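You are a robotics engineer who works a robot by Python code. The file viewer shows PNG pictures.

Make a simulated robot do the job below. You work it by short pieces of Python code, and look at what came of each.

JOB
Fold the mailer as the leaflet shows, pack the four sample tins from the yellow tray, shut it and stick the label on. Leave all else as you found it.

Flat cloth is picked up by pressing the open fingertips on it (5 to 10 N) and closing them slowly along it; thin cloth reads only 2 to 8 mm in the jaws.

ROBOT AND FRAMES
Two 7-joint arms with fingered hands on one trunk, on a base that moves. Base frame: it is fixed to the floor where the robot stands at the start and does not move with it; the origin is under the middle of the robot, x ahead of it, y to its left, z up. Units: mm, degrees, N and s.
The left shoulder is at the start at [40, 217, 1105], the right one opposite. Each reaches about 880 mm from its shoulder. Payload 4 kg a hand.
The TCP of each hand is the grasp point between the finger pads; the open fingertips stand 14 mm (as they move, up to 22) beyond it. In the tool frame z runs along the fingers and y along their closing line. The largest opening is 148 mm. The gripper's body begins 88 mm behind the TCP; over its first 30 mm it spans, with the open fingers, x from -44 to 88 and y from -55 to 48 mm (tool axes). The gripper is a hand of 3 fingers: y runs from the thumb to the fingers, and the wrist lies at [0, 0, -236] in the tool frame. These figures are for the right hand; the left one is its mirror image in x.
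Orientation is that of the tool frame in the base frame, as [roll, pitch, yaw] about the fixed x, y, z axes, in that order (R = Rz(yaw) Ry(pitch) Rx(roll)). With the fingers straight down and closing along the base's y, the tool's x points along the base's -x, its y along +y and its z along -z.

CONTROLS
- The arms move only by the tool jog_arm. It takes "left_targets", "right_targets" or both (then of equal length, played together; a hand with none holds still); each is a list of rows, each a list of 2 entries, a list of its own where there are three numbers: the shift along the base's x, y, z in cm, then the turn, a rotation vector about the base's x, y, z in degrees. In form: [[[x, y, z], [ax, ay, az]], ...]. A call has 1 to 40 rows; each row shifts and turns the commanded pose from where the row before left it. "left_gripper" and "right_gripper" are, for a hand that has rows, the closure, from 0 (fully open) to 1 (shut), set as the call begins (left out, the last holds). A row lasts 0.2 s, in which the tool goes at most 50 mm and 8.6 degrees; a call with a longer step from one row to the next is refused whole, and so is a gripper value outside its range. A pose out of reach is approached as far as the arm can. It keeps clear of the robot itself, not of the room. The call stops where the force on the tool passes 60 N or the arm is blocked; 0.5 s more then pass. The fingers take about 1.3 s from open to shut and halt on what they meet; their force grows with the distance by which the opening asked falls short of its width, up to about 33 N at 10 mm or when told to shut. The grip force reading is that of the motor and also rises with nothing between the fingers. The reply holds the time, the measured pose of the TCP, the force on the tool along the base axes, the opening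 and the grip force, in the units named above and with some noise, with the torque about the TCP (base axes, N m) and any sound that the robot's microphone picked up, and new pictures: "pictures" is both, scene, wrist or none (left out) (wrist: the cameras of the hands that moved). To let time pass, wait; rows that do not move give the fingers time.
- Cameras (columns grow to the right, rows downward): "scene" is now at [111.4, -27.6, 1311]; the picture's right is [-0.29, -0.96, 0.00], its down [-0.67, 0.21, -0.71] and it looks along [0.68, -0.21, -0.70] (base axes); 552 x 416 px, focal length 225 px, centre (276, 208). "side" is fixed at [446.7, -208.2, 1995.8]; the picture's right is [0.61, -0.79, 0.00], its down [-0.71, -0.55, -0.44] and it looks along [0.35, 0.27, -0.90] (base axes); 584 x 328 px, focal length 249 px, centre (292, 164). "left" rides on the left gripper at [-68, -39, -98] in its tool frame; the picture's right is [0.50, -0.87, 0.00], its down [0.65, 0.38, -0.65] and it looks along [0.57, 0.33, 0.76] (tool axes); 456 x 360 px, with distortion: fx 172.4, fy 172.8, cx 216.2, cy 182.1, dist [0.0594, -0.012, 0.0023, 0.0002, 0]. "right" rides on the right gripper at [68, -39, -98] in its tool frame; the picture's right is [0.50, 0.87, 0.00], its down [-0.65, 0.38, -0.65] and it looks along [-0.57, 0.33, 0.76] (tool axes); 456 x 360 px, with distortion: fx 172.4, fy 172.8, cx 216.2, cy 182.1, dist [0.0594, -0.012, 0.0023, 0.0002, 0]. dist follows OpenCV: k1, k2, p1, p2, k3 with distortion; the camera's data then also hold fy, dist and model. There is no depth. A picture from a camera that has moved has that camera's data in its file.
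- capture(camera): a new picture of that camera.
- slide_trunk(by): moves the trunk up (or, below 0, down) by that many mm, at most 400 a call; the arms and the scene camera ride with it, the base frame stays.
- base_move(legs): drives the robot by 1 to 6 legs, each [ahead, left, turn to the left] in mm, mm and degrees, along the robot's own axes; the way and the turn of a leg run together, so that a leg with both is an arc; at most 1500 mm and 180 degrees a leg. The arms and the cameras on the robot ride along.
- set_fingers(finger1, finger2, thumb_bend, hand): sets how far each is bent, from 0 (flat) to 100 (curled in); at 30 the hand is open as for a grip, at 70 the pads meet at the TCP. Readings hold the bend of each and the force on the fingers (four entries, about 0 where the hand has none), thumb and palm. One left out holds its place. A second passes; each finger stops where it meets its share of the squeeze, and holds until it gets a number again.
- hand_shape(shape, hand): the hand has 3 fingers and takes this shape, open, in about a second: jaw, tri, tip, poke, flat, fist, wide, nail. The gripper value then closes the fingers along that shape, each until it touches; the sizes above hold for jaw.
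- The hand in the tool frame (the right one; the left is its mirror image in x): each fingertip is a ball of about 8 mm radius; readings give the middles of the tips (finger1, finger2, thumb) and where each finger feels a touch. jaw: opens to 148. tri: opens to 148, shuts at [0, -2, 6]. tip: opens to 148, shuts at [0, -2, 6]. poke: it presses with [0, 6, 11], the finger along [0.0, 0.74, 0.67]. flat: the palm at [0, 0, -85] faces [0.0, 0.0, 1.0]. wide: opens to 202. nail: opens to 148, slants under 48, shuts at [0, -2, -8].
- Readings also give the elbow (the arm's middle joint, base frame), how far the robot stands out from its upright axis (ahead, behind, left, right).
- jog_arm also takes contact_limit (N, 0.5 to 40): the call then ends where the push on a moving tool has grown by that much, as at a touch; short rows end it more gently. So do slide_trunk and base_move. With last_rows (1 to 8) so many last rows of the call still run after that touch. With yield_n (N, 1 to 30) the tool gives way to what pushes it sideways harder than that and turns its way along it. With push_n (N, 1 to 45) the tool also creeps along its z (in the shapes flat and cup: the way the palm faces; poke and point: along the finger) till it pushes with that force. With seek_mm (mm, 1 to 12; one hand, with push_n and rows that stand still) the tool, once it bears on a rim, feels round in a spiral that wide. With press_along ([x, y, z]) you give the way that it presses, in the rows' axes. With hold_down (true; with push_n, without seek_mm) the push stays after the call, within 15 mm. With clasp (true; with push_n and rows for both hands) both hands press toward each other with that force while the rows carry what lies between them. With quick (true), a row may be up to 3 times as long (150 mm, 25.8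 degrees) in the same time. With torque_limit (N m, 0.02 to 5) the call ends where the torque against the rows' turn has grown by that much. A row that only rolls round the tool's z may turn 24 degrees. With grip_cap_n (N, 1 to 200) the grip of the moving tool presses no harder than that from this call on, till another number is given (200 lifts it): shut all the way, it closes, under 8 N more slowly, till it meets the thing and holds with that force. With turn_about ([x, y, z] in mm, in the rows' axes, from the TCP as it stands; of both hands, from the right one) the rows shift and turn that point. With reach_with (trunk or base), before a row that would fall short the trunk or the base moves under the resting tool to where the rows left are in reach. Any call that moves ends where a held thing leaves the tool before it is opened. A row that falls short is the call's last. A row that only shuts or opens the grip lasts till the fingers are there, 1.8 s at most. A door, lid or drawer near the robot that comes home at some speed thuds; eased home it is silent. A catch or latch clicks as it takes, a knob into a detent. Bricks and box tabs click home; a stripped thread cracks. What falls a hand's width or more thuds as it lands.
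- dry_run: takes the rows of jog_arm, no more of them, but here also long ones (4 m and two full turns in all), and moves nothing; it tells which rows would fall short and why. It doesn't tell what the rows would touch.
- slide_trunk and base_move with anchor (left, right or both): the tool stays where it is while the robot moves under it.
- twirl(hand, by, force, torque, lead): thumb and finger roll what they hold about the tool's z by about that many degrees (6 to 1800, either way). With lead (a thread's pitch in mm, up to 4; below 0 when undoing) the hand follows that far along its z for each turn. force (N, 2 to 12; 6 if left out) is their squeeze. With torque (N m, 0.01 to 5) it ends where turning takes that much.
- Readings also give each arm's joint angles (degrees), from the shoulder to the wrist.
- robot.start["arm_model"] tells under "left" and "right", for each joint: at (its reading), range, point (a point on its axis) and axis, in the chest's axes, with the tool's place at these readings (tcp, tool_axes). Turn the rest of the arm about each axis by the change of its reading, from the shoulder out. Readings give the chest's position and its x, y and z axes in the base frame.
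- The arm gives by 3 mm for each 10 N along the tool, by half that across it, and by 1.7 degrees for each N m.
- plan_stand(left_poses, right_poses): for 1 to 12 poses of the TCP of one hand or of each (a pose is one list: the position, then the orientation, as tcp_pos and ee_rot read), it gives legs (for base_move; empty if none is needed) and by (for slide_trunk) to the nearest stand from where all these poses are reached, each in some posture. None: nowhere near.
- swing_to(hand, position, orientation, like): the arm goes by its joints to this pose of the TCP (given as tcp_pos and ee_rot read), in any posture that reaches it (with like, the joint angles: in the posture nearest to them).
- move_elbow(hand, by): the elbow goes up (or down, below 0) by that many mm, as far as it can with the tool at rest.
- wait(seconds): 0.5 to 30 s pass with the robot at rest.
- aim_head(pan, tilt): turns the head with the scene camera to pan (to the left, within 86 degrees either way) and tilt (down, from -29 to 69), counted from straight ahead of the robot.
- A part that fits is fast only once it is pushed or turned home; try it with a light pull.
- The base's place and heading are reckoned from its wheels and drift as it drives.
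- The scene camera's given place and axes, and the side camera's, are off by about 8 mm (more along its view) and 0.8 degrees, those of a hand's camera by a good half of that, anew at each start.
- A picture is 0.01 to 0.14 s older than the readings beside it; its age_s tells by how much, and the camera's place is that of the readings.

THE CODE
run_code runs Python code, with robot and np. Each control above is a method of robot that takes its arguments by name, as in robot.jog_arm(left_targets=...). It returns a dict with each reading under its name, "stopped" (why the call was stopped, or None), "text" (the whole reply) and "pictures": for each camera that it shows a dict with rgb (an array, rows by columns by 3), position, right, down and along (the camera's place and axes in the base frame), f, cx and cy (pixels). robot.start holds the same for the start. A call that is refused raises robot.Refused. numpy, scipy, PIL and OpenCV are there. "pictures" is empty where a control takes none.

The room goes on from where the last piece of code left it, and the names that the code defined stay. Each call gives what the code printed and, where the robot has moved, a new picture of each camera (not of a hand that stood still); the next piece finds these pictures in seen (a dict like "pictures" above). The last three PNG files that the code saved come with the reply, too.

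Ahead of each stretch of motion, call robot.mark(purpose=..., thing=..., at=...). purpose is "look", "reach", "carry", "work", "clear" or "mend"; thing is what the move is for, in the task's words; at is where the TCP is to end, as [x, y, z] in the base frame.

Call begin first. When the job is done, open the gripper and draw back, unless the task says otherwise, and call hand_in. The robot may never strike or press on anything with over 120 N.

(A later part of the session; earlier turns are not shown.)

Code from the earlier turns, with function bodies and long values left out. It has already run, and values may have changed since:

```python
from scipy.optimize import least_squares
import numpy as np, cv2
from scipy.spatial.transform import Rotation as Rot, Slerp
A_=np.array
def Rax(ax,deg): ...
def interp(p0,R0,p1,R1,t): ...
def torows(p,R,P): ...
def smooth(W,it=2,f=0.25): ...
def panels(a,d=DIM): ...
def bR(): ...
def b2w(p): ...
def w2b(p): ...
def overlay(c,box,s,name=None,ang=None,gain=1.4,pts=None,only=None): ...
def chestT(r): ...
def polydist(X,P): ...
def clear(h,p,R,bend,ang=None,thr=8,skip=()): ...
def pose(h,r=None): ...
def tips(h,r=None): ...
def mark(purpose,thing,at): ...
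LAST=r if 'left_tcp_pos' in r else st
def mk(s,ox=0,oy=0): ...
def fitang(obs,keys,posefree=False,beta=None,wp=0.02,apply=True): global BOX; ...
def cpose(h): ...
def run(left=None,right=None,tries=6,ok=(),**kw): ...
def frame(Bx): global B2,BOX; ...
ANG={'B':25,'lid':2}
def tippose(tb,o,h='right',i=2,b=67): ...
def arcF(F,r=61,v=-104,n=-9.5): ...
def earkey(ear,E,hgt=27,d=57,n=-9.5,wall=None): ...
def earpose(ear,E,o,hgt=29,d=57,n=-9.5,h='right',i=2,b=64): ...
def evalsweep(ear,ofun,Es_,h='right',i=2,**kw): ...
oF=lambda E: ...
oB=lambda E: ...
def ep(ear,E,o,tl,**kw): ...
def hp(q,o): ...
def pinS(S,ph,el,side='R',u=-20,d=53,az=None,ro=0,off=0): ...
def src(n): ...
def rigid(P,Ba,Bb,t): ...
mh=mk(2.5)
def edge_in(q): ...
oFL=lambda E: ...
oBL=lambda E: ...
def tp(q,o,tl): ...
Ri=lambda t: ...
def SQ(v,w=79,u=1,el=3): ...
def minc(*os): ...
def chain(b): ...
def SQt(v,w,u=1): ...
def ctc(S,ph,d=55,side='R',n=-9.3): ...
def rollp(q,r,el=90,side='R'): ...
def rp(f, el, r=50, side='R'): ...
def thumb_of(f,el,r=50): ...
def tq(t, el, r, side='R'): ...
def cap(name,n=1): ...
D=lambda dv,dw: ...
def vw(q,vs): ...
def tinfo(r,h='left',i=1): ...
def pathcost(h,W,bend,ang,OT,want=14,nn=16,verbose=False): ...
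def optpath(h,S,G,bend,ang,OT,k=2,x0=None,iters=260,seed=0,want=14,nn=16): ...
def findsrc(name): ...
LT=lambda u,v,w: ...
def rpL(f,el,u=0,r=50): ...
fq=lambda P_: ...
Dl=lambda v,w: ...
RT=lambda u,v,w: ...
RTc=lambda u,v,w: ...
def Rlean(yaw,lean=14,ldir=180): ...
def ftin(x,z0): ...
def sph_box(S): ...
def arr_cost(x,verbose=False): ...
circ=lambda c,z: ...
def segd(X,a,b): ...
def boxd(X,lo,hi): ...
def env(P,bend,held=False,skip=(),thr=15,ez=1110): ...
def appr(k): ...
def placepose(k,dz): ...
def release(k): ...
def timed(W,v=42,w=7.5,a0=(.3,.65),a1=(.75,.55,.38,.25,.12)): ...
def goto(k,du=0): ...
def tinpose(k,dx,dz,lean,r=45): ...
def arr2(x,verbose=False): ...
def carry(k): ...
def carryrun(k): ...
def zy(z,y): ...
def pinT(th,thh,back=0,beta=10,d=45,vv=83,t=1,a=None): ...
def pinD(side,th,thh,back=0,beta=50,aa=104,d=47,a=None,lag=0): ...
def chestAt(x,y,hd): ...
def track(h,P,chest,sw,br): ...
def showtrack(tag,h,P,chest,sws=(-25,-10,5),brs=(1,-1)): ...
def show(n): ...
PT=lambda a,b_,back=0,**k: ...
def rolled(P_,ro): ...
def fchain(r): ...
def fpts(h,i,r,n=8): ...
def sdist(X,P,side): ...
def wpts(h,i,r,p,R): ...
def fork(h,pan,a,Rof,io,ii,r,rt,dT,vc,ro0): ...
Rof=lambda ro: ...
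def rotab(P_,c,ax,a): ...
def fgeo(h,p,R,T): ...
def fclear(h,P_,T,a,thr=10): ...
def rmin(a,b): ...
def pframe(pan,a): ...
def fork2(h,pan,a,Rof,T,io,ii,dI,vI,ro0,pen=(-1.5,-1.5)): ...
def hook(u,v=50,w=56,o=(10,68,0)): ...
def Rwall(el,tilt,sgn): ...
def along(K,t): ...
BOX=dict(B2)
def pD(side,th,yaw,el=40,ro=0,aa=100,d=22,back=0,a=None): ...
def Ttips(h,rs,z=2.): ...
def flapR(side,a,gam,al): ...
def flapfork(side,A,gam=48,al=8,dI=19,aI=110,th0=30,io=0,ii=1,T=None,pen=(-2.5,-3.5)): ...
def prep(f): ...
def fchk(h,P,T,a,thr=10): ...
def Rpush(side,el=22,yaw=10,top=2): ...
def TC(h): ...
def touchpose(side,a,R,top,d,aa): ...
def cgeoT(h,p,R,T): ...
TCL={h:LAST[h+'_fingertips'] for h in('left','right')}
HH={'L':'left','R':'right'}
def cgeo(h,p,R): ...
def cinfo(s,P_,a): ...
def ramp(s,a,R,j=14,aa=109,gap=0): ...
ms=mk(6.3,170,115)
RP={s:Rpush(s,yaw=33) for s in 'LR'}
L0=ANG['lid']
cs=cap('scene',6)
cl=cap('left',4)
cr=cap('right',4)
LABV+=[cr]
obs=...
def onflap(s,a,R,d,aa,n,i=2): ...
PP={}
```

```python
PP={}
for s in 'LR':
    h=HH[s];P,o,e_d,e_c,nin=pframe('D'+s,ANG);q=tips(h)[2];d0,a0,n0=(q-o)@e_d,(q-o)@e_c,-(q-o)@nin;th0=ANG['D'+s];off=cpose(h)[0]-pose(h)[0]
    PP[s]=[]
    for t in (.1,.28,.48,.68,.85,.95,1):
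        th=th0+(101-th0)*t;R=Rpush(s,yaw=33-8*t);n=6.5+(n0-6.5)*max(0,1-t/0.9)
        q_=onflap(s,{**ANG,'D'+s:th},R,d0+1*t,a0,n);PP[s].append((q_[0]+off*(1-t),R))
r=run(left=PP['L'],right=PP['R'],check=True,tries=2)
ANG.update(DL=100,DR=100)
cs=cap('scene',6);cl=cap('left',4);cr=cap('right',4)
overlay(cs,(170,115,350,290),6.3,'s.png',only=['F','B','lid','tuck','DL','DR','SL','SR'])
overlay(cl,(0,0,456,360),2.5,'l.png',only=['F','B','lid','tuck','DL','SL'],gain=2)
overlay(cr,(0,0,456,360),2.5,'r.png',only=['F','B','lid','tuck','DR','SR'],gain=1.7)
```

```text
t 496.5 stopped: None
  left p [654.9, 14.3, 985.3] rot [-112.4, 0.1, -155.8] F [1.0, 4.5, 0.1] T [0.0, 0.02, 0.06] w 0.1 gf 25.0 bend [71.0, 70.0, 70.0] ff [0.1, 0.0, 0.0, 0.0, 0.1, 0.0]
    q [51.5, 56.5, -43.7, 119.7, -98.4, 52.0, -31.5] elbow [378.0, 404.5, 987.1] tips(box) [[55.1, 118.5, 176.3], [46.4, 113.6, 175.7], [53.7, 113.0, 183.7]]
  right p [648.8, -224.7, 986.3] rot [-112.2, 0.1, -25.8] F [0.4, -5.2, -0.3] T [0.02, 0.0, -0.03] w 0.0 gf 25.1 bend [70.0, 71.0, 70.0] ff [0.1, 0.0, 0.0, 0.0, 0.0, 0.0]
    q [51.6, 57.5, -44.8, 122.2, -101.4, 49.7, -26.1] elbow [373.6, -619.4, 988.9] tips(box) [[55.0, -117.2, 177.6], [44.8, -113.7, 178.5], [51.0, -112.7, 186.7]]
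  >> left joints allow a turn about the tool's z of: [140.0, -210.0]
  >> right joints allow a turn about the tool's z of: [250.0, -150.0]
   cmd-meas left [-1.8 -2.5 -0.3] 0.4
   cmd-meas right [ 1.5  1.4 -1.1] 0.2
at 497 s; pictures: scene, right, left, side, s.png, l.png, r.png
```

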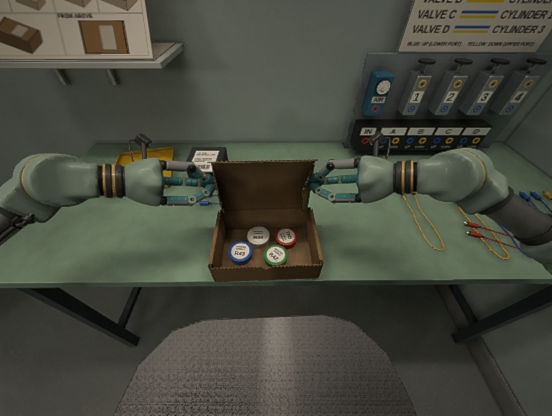

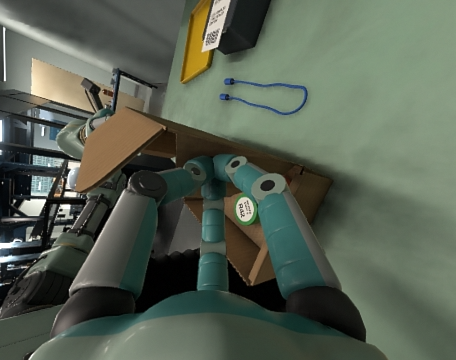

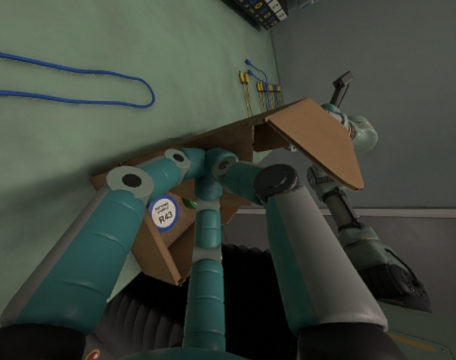

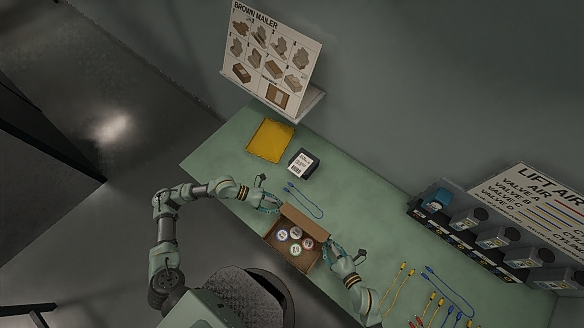

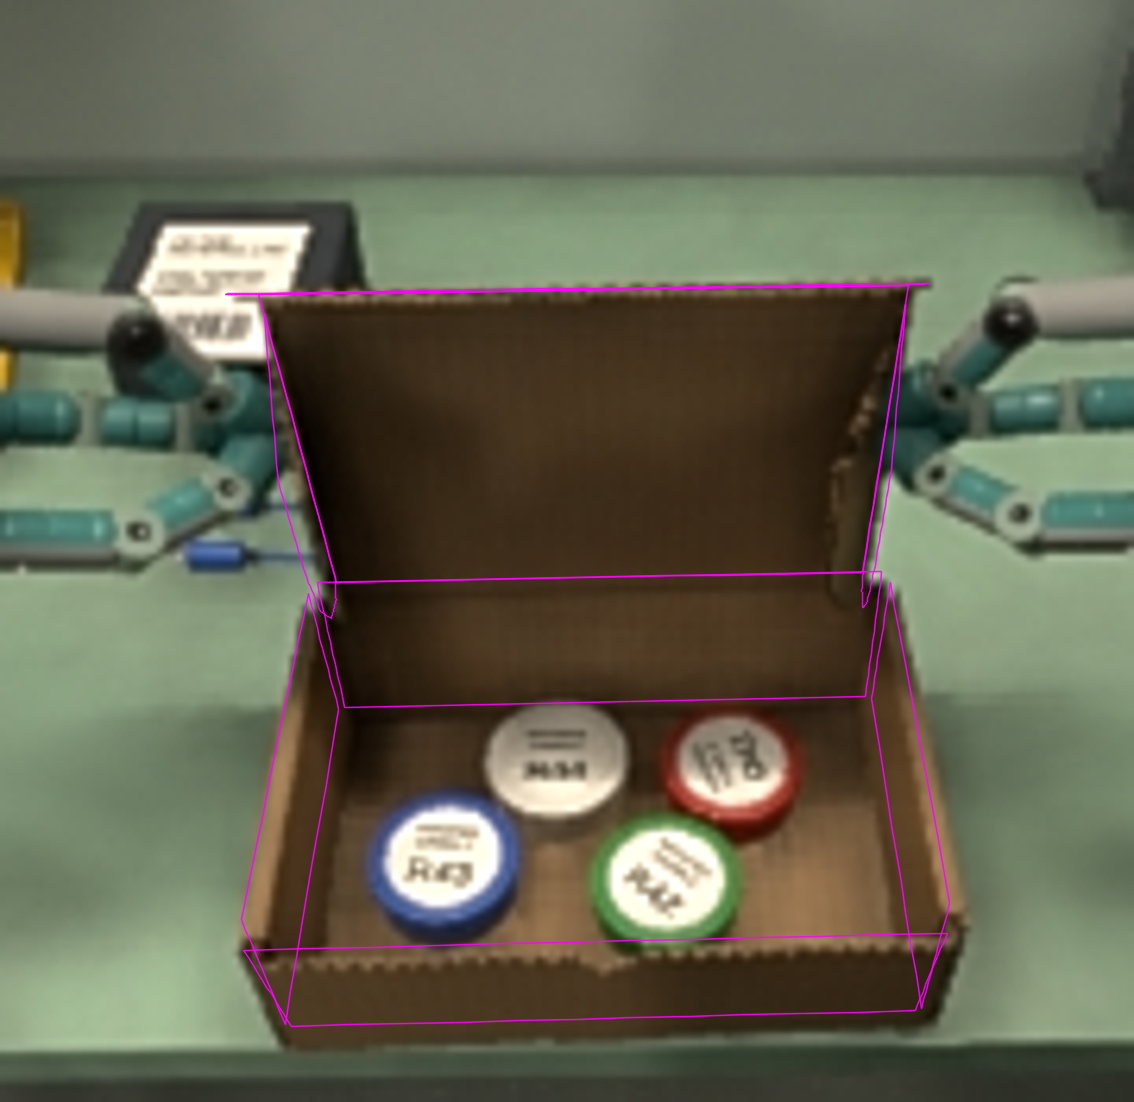

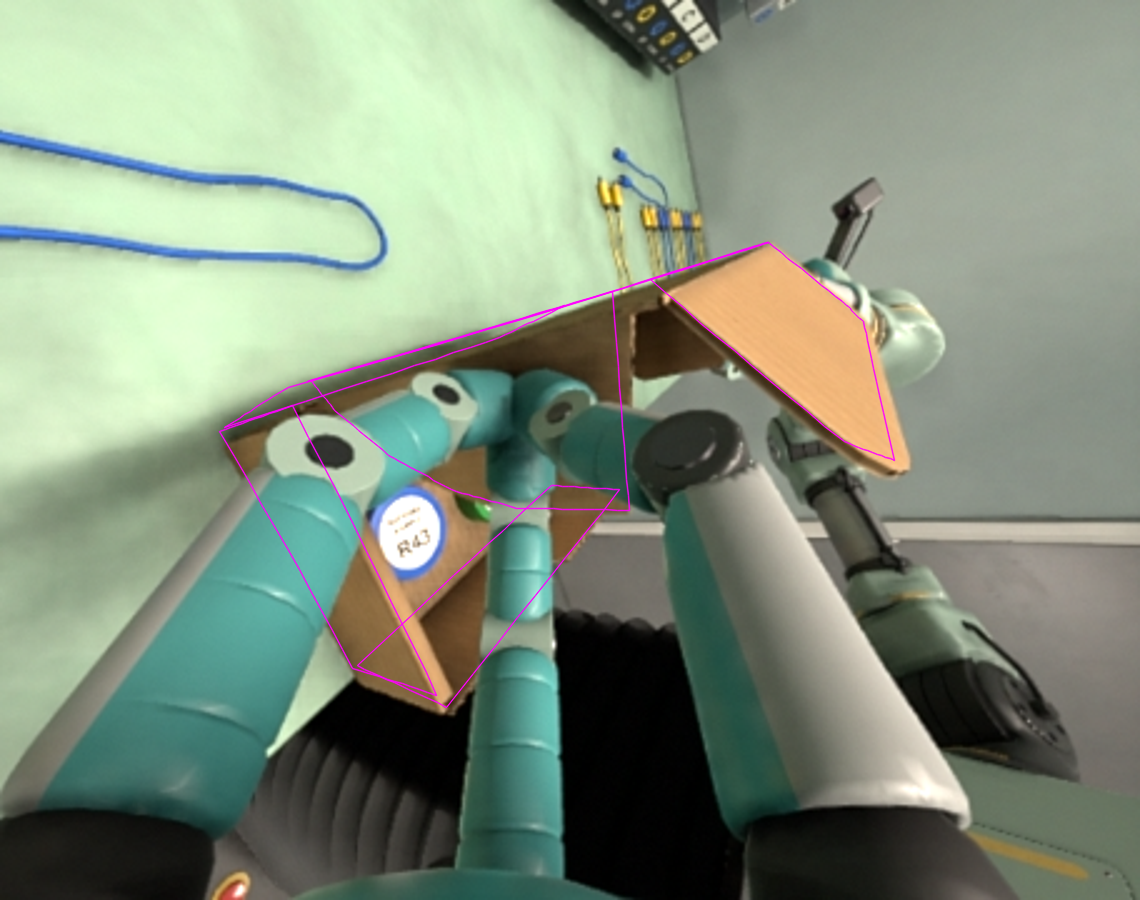

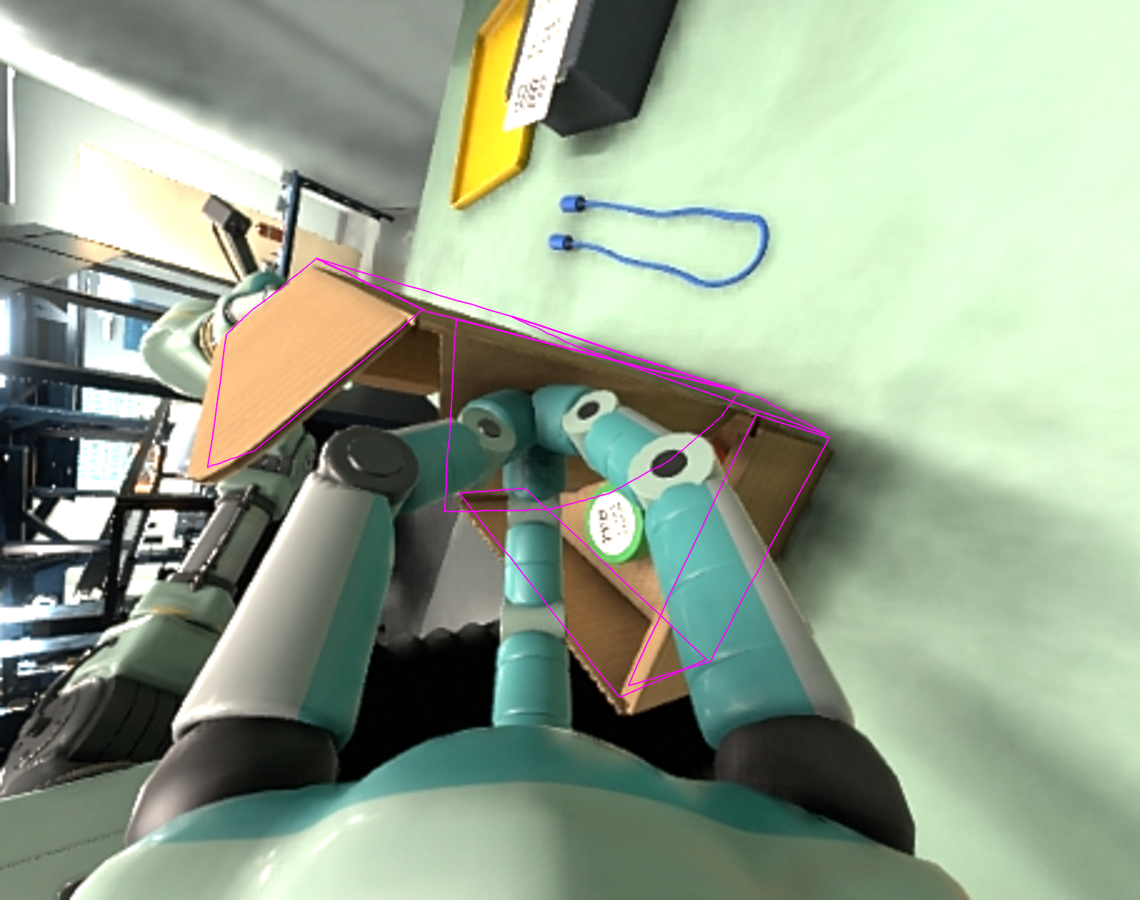

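```python
LABV+=[cr];ANG.update(DL=103,DR=114)
obs=[(cs,ms,{'Df_R':(836,468),'Ft_R':(958,945),'Ft_L':(246,967),'N':(603,972),'C_FR':(933,1024),'C_FL':(283,1048)}),
 (cl,mh,{'Lf_R':(769,243),'Lf_L':(660,292),'T_L':(900,471),'C_BL':(222,440),'Ft_L':(447,714)}),(cr,mh,{'Lf_L':(317,265),'Lf_R':(414,316),'T_R':(199,479),'Ft_R':(628,713),'C_BR':(832,451)})]
x=fitang(obs,['lid','tuck','F','DR'],posefree=True,apply=True);frame(BOX);print(BOX,ANG)
for s in 'LR': print(cinfo(s,pose(HH[s]),ANG))
def lidF(a):
    F=panels(a)['_lid'];return b2w(F[:3,:3]@A_([150.8,0,0])+F[:3,3]),bR()@F[:3,:3]
def alam(l): B_=min(90.5,85.3+0.45*(l-2));return {**ANG,'B':B_,'lid':l+90-B_}
o0,Q0=lidF(ANG);LAM0=ANG['B']+ANG['lid']-90;LOC={};OFF={}
for s in 'LR':
    h=HH[s];LOC[s]=Q0.T@(tips(h)[2]-o0);OFF[s]=cpose(h)[0]-tips(h)[2];print(s,LOC[s],LAM0)
RD={s:cpose(HH[s])[1] for s in 'LR'}
def dragp(s,l,inw):
    o,Q=lidF(alam(l));q=LOC[s].copy();q[0]-=inw;return o+Q@q+OFF[s],RD[s]
LS=[4,6.5,10,14,18,22,25,27]
PP={s:[dragp(s,l,min(3,0.2*(l-LAM0)+.5)) for l in LS] for s in 'LR'};print([w2b(q[0]).round(1).tolist() for q in [cpose('left')]+PP['L']])
print(robot.dry_run(**{HH[s]+'_targets':torows(*cpose(HH[s]),PP[s]+[dragp(s,l,3) for l in (40,50,60)]) for s in 'LR'})['text'][:200])
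```

```text
{'lid': 6.2, 'tuck': 53.1, 'F': 83.0, 'DR': 117.4} dpose [-7.  -2.   0.3  0. ] rms 1.55
{'c': array([ 595.8, -106.9,  803. ]), 'yaw': np.float64(-0.4444231617275778)} {'B': 85.3, 'lid': 6.2, 'F': 83.0, 'FL': 90, 'BR': 90, 'BL': 90, 'FR': 90, 'SR': 90, 'IR': 180, 'DR': 117.4, 'DL': 103, 'SL': 90, 'IL': 180, 'tuck': 53.1}
(1.0, 2, 23, [16, 111, -10], 'tips', [[14, 103, -15], [24, 103, -13], [16, 111, -10]])
(2.7, 2, 23, [19, 113, -12], 'tips', [[15, 105, -14], [24, 105, -16], [19, 113, -12]])
L [110.  114.7  18.2] 1.5
R [ 113.1 -111.    22.2] 1.5
[[56.4, 119.1, 182.0], [50.6, 119.1, 180.0], [44.5, 119.1, 178.4], [36.2, 119.1, 175.7], [27.2, 119.1, 172.2], [20.4, 119.1, 168.9], [13.8, 119.1, 165.1], [9.0, 119.1, 162.0], [6.0, 119.1, 159.8]]
every row is in reach
left fingertips at the last pose, as now bent (base frame): [[571.0, 11.0, 908.0], [562.0, 6.0, 908.0], [569.0, 6.0, 916.0]]
right fingertips at the last pose, as now bent (base
at 497 s; pictures: scene, side
```

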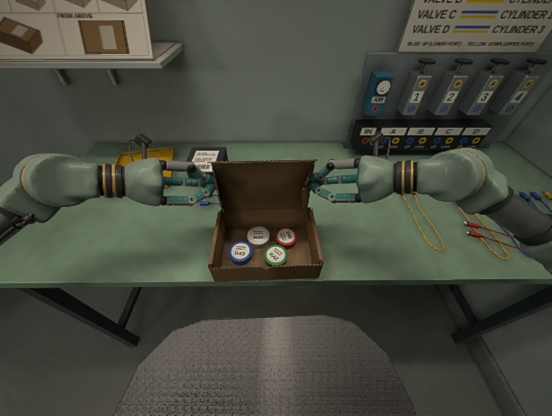

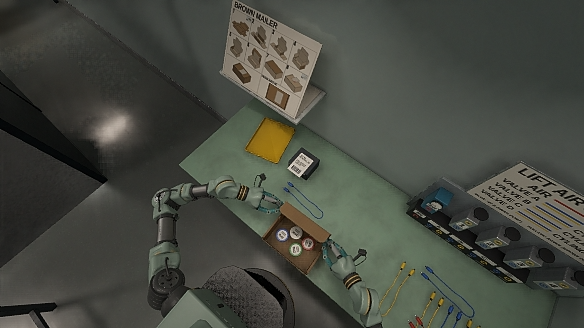

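```python
inw=lambda l:float(np.interp(l,[1.5,4,10,27,60],[0,1.5,3.5,5,6]))
PP={s:[dragp(s,l,inw(l)) for l in LS] for s in 'LR'}
mark('work','mailer lid',dragp('R',58,6)[0])
r=run(left=PP['L'],right=PP['R'],check=True,tries=2)
ANG.update(alam(26))
cs=cap('scene',6);cl=cap('left',4);cr=cap('right',4)
overlay(cs,(170,130,350,300),6.3,'s.png',only=['F','B','lid','tuck','SL','SR'])
overlay(cl,(0,0,456,360),2.5,'l.png',only=['F','B','lid','tuck','DL','SL'],gain=2)
overlay(cr,(0,0,456,360),2.5,'r.png',only=['F','B','lid','tuck','DR','SR'],gain=1.7)
```

```text
t 498.6 stopped: None
  left p [603.7, 12.1, 961.5] rot [-112.4, 0.0, -155.8] F [0.2, -0.2, -0.2] T [0.0, -0.01, 0.0] w 0.1 gf 24.4 bend [71.0, 70.0, 70.0] ff [0.0, 0.1, 0.1, 0.0, 0.1, 0.0]
    q [43.8, 61.5, -42.7, 129.6, -102.7, 45.8, -24.7] elbow [338.8, 422.6, 982.5] tips(box) [[11.6, 117.7, 152.5], [2.8, 112.8, 151.9], [10.2, 112.1, 159.9]]
  right p [598.3, -221.9, 959.6] rot [-112.3, 0.1, -25.6] F [-0.3, -0.1, 0.5] T [0.0, -0.02, -0.02] w 0.0 gf 24.8 bend [71.0, 71.0, 70.0] ff [0.0, 0.0, 0.1, 0.0, 0.1, 0.0]
    q [43.6, 62.3, -44.0, 131.9, -107.1, 43.7, -18.9] elbow [338.3, -636.5, 985.4] tips(box) [[10.7, -113.0, 150.9], [0.5, -109.5, 151.8], [6.7, -108.6, 160.0]]
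  >> left joints allow a turn about the tool's z of: [150.0, -250.0]
  >> right joints allow a turn about the tool's z of: [250.0, -160.0]
   cmd-meas left [-0.1  0.1 -0.5] 0.4
   cmd-meas right [ 1.5 -1.  -0.5] 0.4
at 499 s; pictures: scene, right, left, side, s.png, l.png, r.png
```

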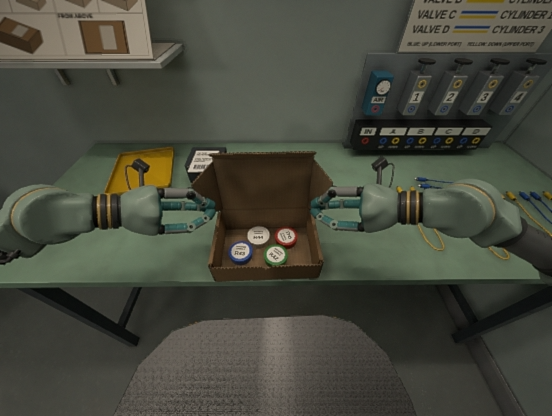

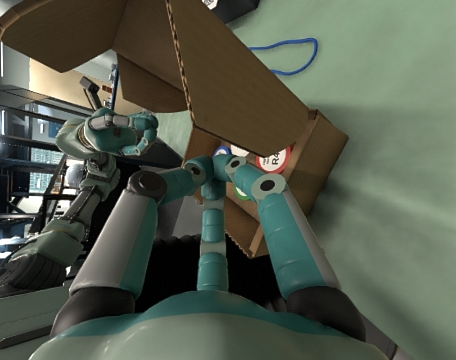

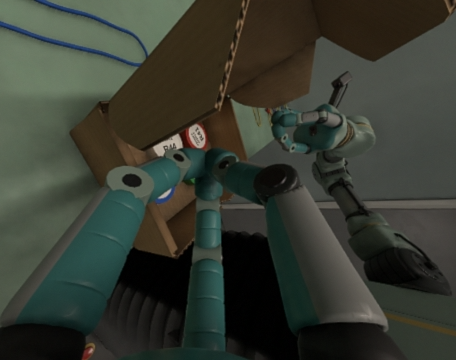

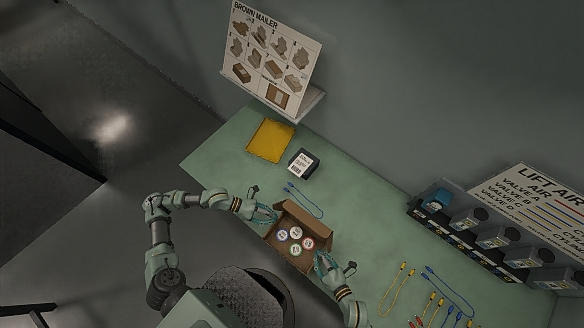

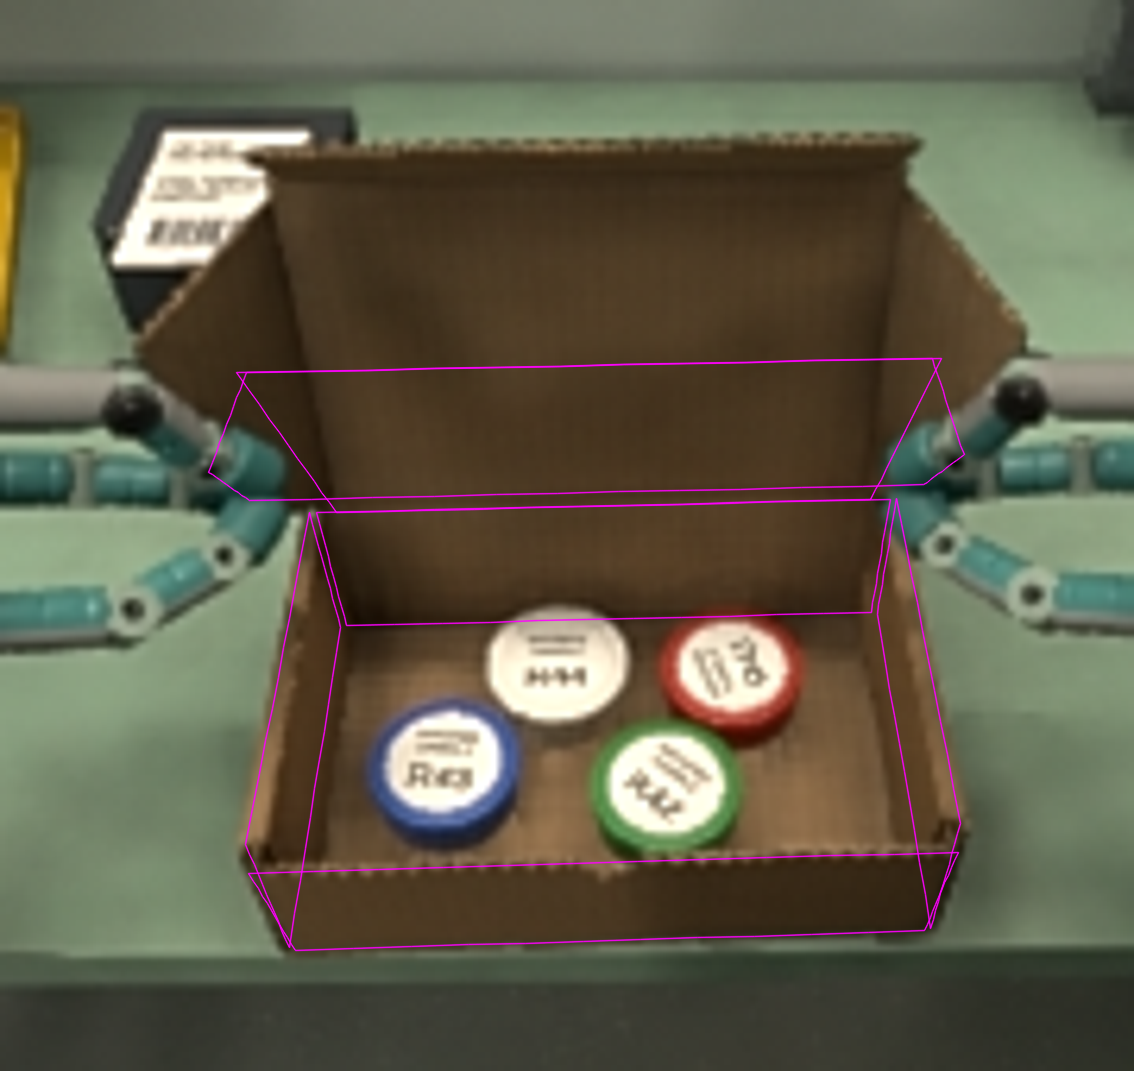

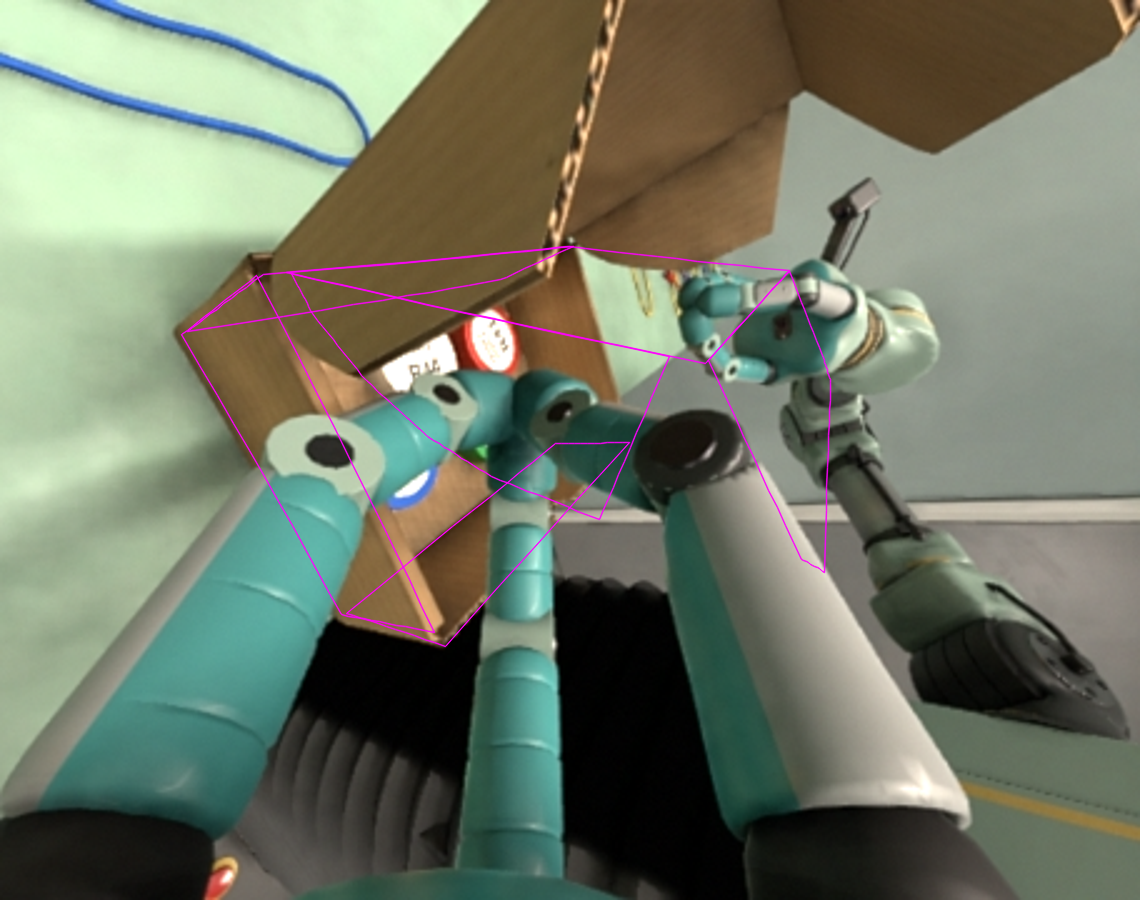

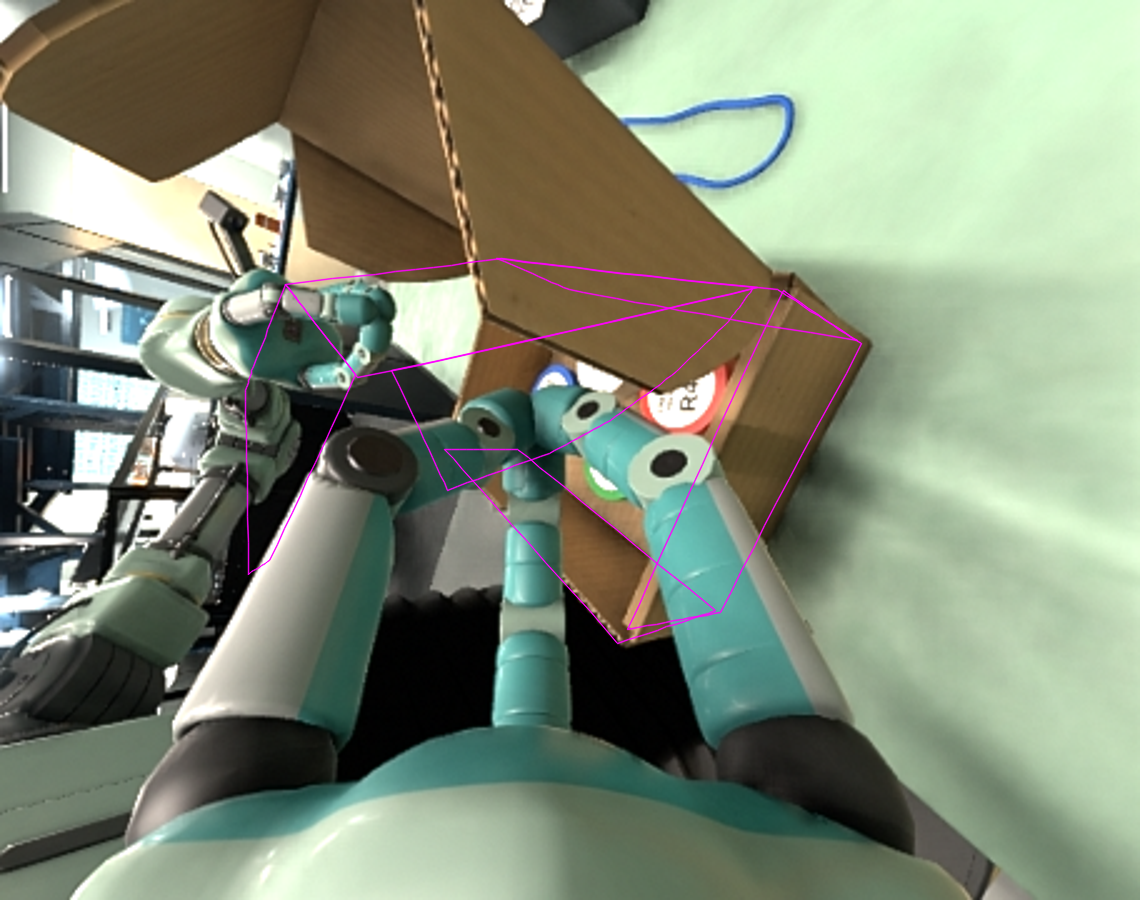

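```python
ms=mk(6.3,170,130);ANG.update(B=85.3,lid=0,DL=57,DR=58,tuck=53)
obs=[(cs,ms,{'Df_R':(1028,335),'Df_L':(135,345),'Lf_R':(908,172),'Lf_L':(272,184),'T_R':(885,137),'Ft_R':(965,848),'Ft_L':(246,870),'N':(606,878),'C_FR':(938,928),'C_FL':(284,952)}),
 (cl,mh,{'Lf_R':(803,90),'Df_R':(773,233),'T_R':(935,152),'Df_L':(545,275),'C_BL':(175,331),'Ft_L':(445,645),'C_FL':(338,620)}),(cr,mh,{'Lf_L':(280,122),'Df_L':(310,246),'T_L':(155,181),'Df_R':(486,313),'Ft_R':(623,647),'C_BR':(871,346)})]
x=fitang(obs,['B','lid','tuck','F','DL','DR'],posefree=True,apply=True);frame(BOX);print(BOX,ANG);print(b2w(panels(ANG)['base']).round())
overlay(cs,(170,130,350,300),6.3,'s.png',only=['F','B','lid','tuck','SL','SR','DL','DR'])
overlay(cl,(0,0,456,360),2.5,'l.png',only=['F','B','lid','tuck','DL','DR','SL'],gain=2)
overlay(cr,(0,0,456,360),2.5,'r.png',only=['F','B','lid','tuck','DR','DL','SR'],gain=1.7)
```

```text
{'B': 80.3, 'lid': 8.3, 'tuck': 49.4, 'F': 83.3, 'DL': 54.9, 'DR': 58.8} dpose [-0.4 -0.6  0.1  0. ] rms 1.38
{'c': array([ 595.4, -107.5,  803. ]), 'yaw': np.float64(-0.34049982210286184)} {'B': 80.3, 'lid': 8.3, 'F': 83.3, 'FL': 90, 'BR': 90, 'BL': 90, 'FR': 90, 'SR': 90, 'IR': 180, 'DR': 58.8, 'DL': 54.9, 'SL': 90, 'IL': 180, 'tuck': 49.4}
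[[ 518. -227.  803.]
 [ 671. -227.  803.]
 [ 672.   12.  803.]
 [ 520.   12.  803.]]
at 499 s; pictures: s.png, l.png, r.png
```

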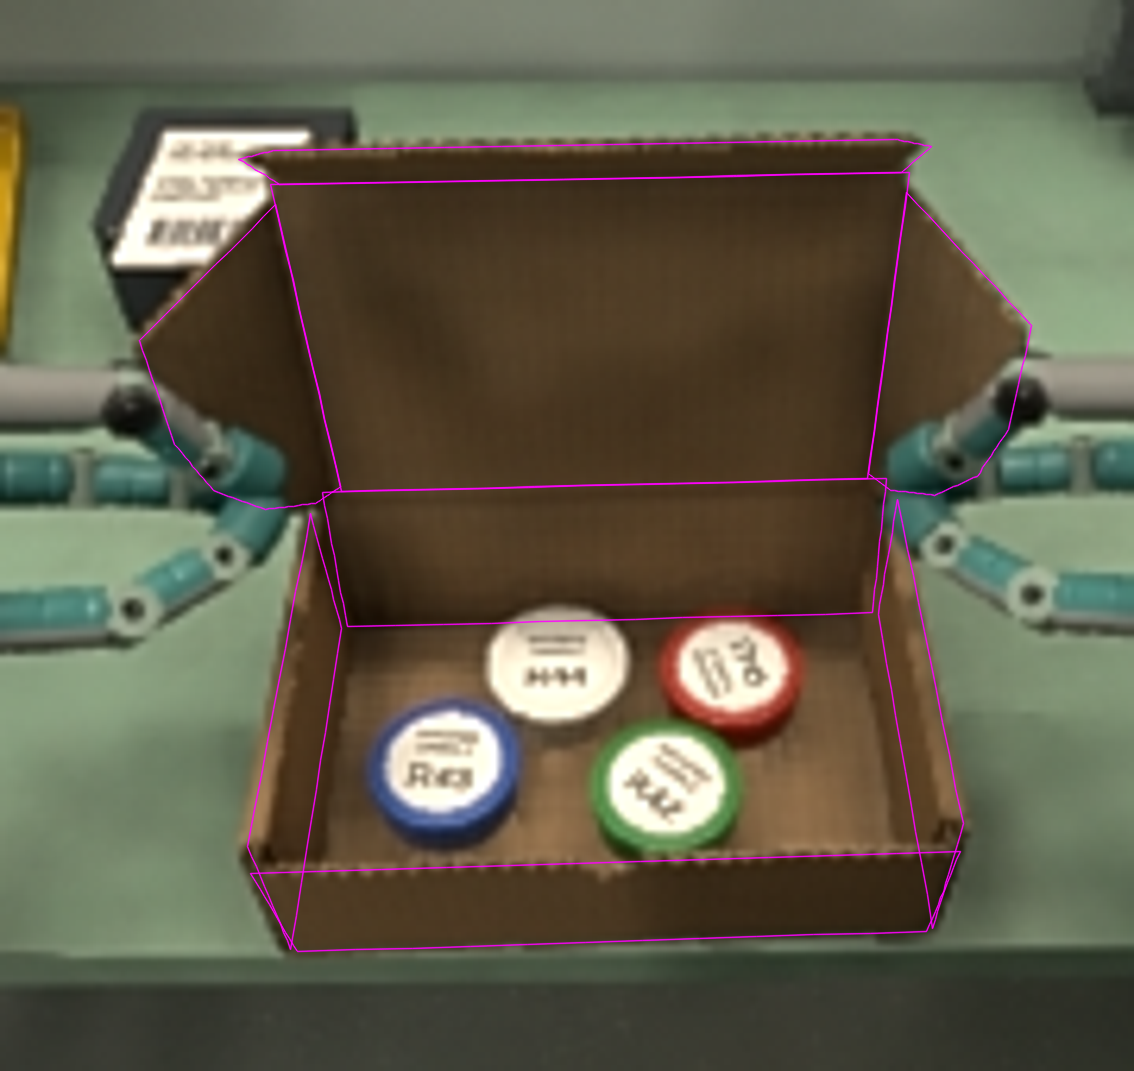

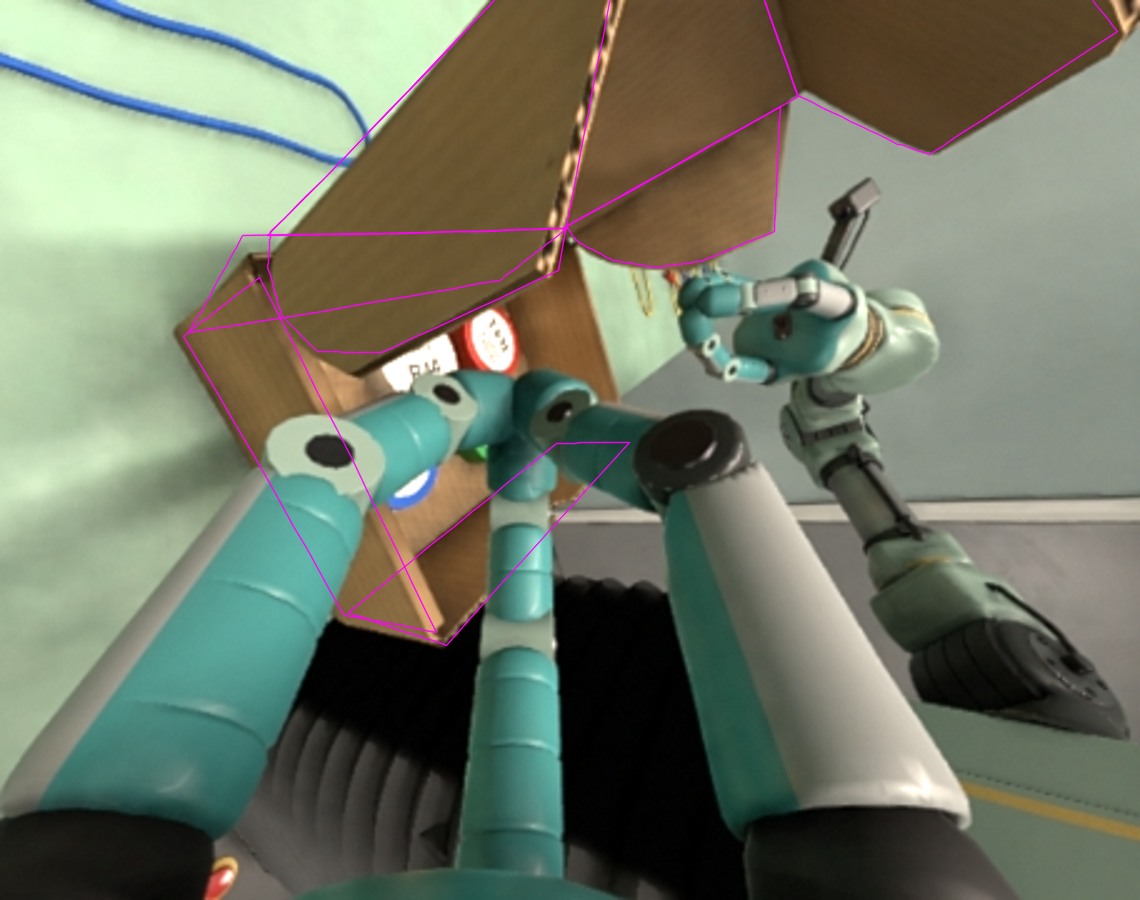

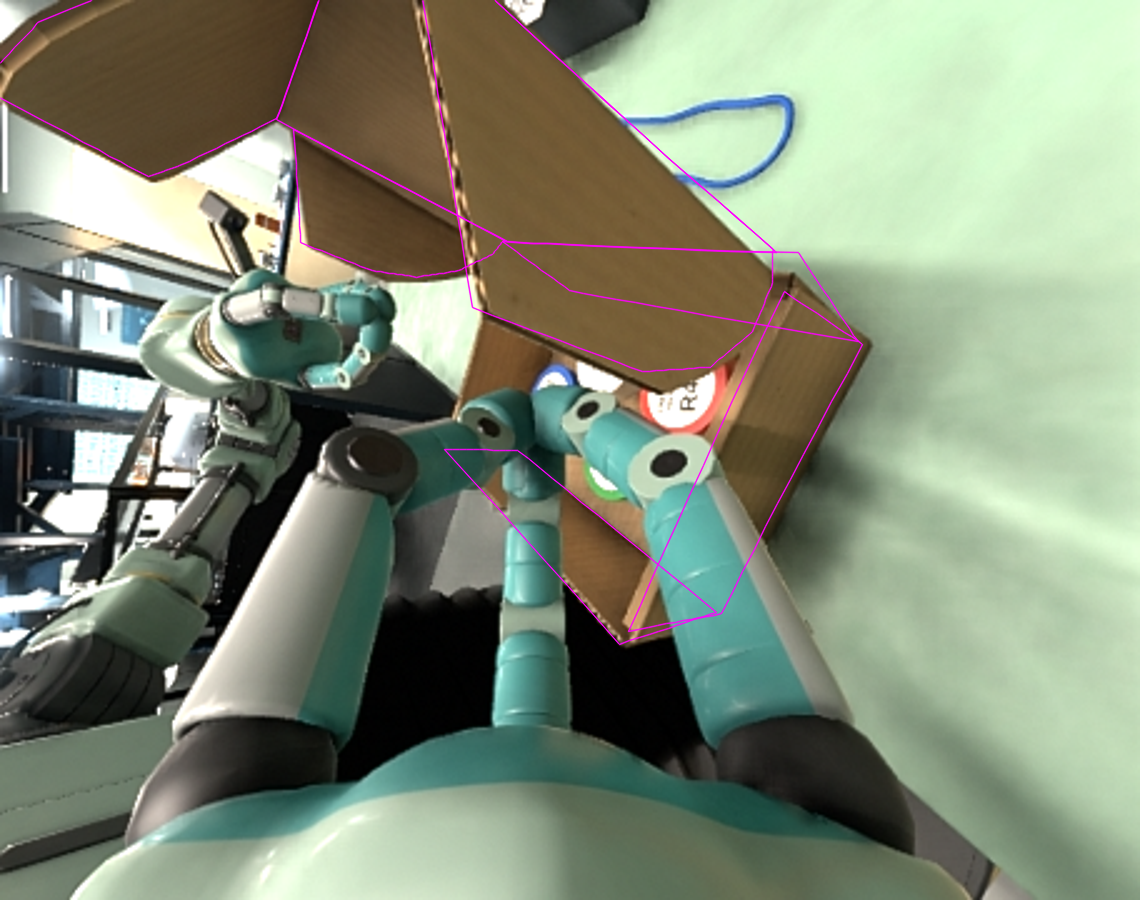

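```python
ANG.update(B=86,lid=1);x=fitang(obs,['lid','tuck','F','DL','DR'],posefree=True,apply=True);frame(BOX);print(BOX,ANG)
def lidW(a,s):
    o,Q=lidF(a);t=1 if s=='L' else -1
    return lambda x,aa,v:o+Q@A_([aa,t*v,x])
def lidL(a,s,p):
    o,Q=lidF(a);q=Q.T@(p-o);return A_([q[2],q[0],q[1]*(1 if s=='L' else -1)])
def corner(s,a,T,xr=-9.5,ar=122,vr=97,vt=88,nf=9,nt=9,R0=None):
    h=HH[s];T=A_(T,float);pr=lidW(a,s)(xr,ar,vr)
    Pf,of,_,_,nfl=pframe('D'+s,a);Pt,ot,_,_,ntu=pframe('tuck',a)
    if R0 is None: R0=Rax(-bR()[:,1],a['B']+a['lid']-90+10)@Rpush(s,yaw=-12)
    def mkp(x):
        R=Rot.from_rotvec(x).as_matrix()@R0;return pr-R@T[0],R
    def f(x):
        p,R=mkp(x);F=p+R@T[1];U=p+R@T[2];return [-(F-of)@nfl-nf,-(U-ot)@ntu-nt,lidL(a,s,U)[2]-vt]
    z=least_squares(f,np.zeros(3));return mkp(z.x)
def lclear(s,P_,T,a,thr=9):
    o={}
    for i,X in enumerate(fgeo(HH[s],*P_,T)):
        X=X.copy();X[16:22,3]=10.5
        for n_,Q in panels(a).items():
            if n_[0]=='_' or n_ in('base','FL','FR','BL','BR'): continue
            d=polydist(X[:,:3],b2w(Q))-X[:,3]-1.5
            if d.min()<thr: o['%s:f%d'%(n_,i)]=(round(float(d.min()),1),int(d.argmin()))
    o.update({k:v for k,v in clear(HH[s],*P_,[55]*3,a,thr).items() if any(w in k for w in('body','cam','palm','table'))})
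    return o
def al2(l,tk,df=100):
    B_=min(90.5,max(85.5,86+0.45*(l+3)));return {**ANG,'B':B_,'lid':l+90-B_,'tuck':tk,'DL':df,'DR':df}
TG={s:Ttips(HH[s],[28.5,39.3,41.5],6.) for s in 'LR'}
for s in 'LR':
    K=[]
    for l,tk in ((-3,42),(-3,52),(4,68),(12,84),(30,84),(50,84),(58,84)):
        a=al2(l,tk);P_=corner(s,a,TG[s]);K.append(P_)
        if s=='L': print(l,tk,P_[0].round(),P_[1][:,2].round(2),[lidL(a,s,P_[0]+P_[1]@A_(t)).round().tolist() for t in TG[s]],lclear(s,P_,TG[s],a))
    showtrack(s,HH[s],[(K[0][0]+bR()[:,1]*(45 if s=='L' else -45),K[0][1])]+K,chestT(LAST),brs=(1,),sws=(-35,-20,-5))
```

```text
{'lid': 1.1, 'tuck': 50.5, 'F': 82.0, 'DL': 51.6, 'DR': 55.2} dpose [1.6 0.  0.  0. ] rms 1.64
{'c': array([ 597. , -107.5,  803. ]), 'yaw': np.float64(-0.3047245055109638)} {'B': 86, 'lid': 1.1, 'F': 82.0, 'FL': 90, 'BR': 90, 'BL': 90, 'FR': 90, 'SR': 90, 'IR': 180, 'DR': 55.2, 'DL': 51.6, 'SL': 90, 'IL': 180, 'tuck': 50.5}
-3 42 [ 673.   -4. 1016.] [-0.2 -0.9 -0.2] [[-9.0, 122.0, 97.0], [48.0, 119.0, 110.0], [15.0, 177.0, 88.0]] {'lid:f0': (0.5, 23), 'DL:f0': (2.0, 21), 'DL:f1': (-0.0, 23), 'tuck:f2': (-0.1, 21)}
-3 52 [ 671.   -4. 1014.] [-0.2 -0.9 -0.2] [[-9.0, 122.0, 97.0], [47.0, 114.0, 110.0], [20.0, 174.0, 88.0]] {'lid:f0': (0.5, 23), 'DL:f0': (1.9, 21), 'DL:f1': (-0.0, 23), 'tuck:f2': (-0.0, 21)}
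4 68 [ 649.   -4. 1008.] [-0.1 -0.9 -0.3] [[-10.0, 122.0, 97.0], [45.0, 104.0, 110.0], [29.0, 168.0, 88.0]] {'lid:f0': (0.5, 21), 'DL:f0': (1.8, 21), 'DL:f1': (0.0, 23), 'tuck:f2': (0.0, 23)}
12 84 [629.  -3. 997.] [-0.  -0.9 -0.3] [[-10.0, 122.0, 97.0], [40.0, 94.0, 111.0], [37.0, 160.0, 88.0]] {'lid:f0': (0.2, 21), 'DL:f0': (1.6, 21), 'DL:f1': (0.0, 23), 'tuck:f2': (-0.0, 23)}
30 84 [594.  -3. 978.] [ 0.1 -0.9 -0.3] [[-10.0, 122.0, 97.0], [40.0, 94.0, 111.0], [37.0, 160.0, 88.0]] {'lid:f0': (0.2, 21), 'DL:f0': (1.6, 21), 'DL:f1': (0.0, 23), 'tuck:f2': (0.0, 23)}
50 84 [565.  -3. 945.] [ 0.2 -0.9 -0.3] [[-10.0, 122.0, 97.0], [40.0, 94.0, 111.0], [37.0, 160.0, 88.0]] {'lid:f0': (0.2, 21), 'DL:f0': (1.6, 21), 'DL:f1': (-0.0, 23), 'tuck:f2': (0.0, 23)}
58 84 [556.  -3. 929.] [ 0.2 -0.9 -0.2] [[-9.0, 122.0, 97.0], [40.0, 94.0, 111.0], [37.0, 160.0, 88.0]] {'lid:f0': (0.2, 21), 'DL:f0': (1.6, 21), 'DL:f1': (0.0, 23), 'SL:f1': (3.5, 21), 'IL:f1': (4.3, 21), 'tuck:f2': (0.0, 23)}
L +  | m  16 j4 q5  -78> -94 q6  106>  60 q7  -96>-139 | m  16 j4 q5  -62> -82 q6   97>  43 q7 -100>-139 | m  16 j4 q5  -47> -64 q6   91>  27 q7 -107>-148
R +  | m  15 j4 q5  -77> -94 q6  106>  60 q7  -96>-139 | m  15 j4 q5  -62> -82 q6   97>  43 q7 -100>-139 | m  15 j4 q5  -47> -64 q6   91>  27 q7 -107>-147
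at 499 s; pictures: none, as the robot has not moved
```

```python
TG={s:Ttips(HH[s],[28.5,39.3,43.5],6.) for s in 'LR'};LAM0=ANG['B']+ANG['lid']-90;PP={};INS={}
for s in 'LR':
    h=HH[s];t=1 if s=='L' else -1;ev=bR()[:,1]*t
    INS[s]=corner(s,{**ANG,'tuck':43,'DL':100,'DR':100},TG[s],xr=-13,ar=119);SO=(INS[s][0]+ev*56,INS[s][1]);p,R=cpose(h)
    W=[(p,R),(p+ev*45+[-16,0,8],interp(p,R,*SO,.1)[1]),(p+ev*72+[15,0,28],interp(p,R,*SO,.5)[1]),SO]
    PP[s]=timed(smooth(W,2),22,7.5,a0=(.5,),a1=(.7,.4))
    print(s,len(PP[s]),[lidL(ANG,s,INS[s][0]+INS[s][1]@A_(q)).round().tolist() for q in TG[s]])
    for i,Q in enumerate(PP[s]):
        r_=min(36,10+12*(i+1));o=lclear(s,Q,Ttips(h,[r_]*3,6.),ANG,12)
        if o: print('  ',i,o)
    for dv in (56,40,30): print('  ins',dv,lclear(s,(INS[s][0]+ev*dv,INS[s][1]),TG[s],ANG,10))
n=max(map(len,PP.values()));PP={s:v+[v[-1]]*(n-len(v)) for s,v in PP.items()}
print(robot.dry_run(**{HH[s]+'_targets':torows(*cpose(HH[s]),PP[s]+[INS[s]]+[corner(s,al2(l,tk),TG[s],ar=119) for l,tk in ((4,68),(12,84),(30,84),(50,84))]) for s in 'LR'})['text'][:200])
```

```text
L 9 [[-13.0, 119.0, 97.0], [44.0, 114.0, 110.0], [14.0, 175.0, 88.0]]
   0 {'DL:f0': (2.9, 19)}
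   1 {'DL:f0': (7.1, 23)}
   7 {'DL:f1': (9.4, 23)}
   8 {'DL:f1': (9.5, 23)}
  ins 56 {'DL:f1': (9.0, 23)}
  ins 40 {'DL:f1': (-4.1, 23)}
  ins 30 {'DL:f1': (-9.6, 21), 'tuck:f2': (8.9, 23)}
R 9 [[-13.0, 119.0, 97.0], [44.0, 114.0, 110.0], [14.0, 175.0, 88.0]]
   0 {'DR:f0': (3.6, 19)}
   1 {'DR:f0': (7.6, 23)}
  ins 56 {}
  ins 40 {'DR:f1': (-0.3, 23)}
  ins 30 {'DR:f1': (-8.5, 23), 'tuck:f2': (8.9, 23)}
every row is in reach
left fingertips at the last pose, as now bent (base frame): [[574.0, -8.0, 945.0], [570.0, -6.0, 936.0], [564.0, -10.0, 944.0]]
right fingertips at the last pose, as now bent (ba
at 499 s; pictures: scene, side
```

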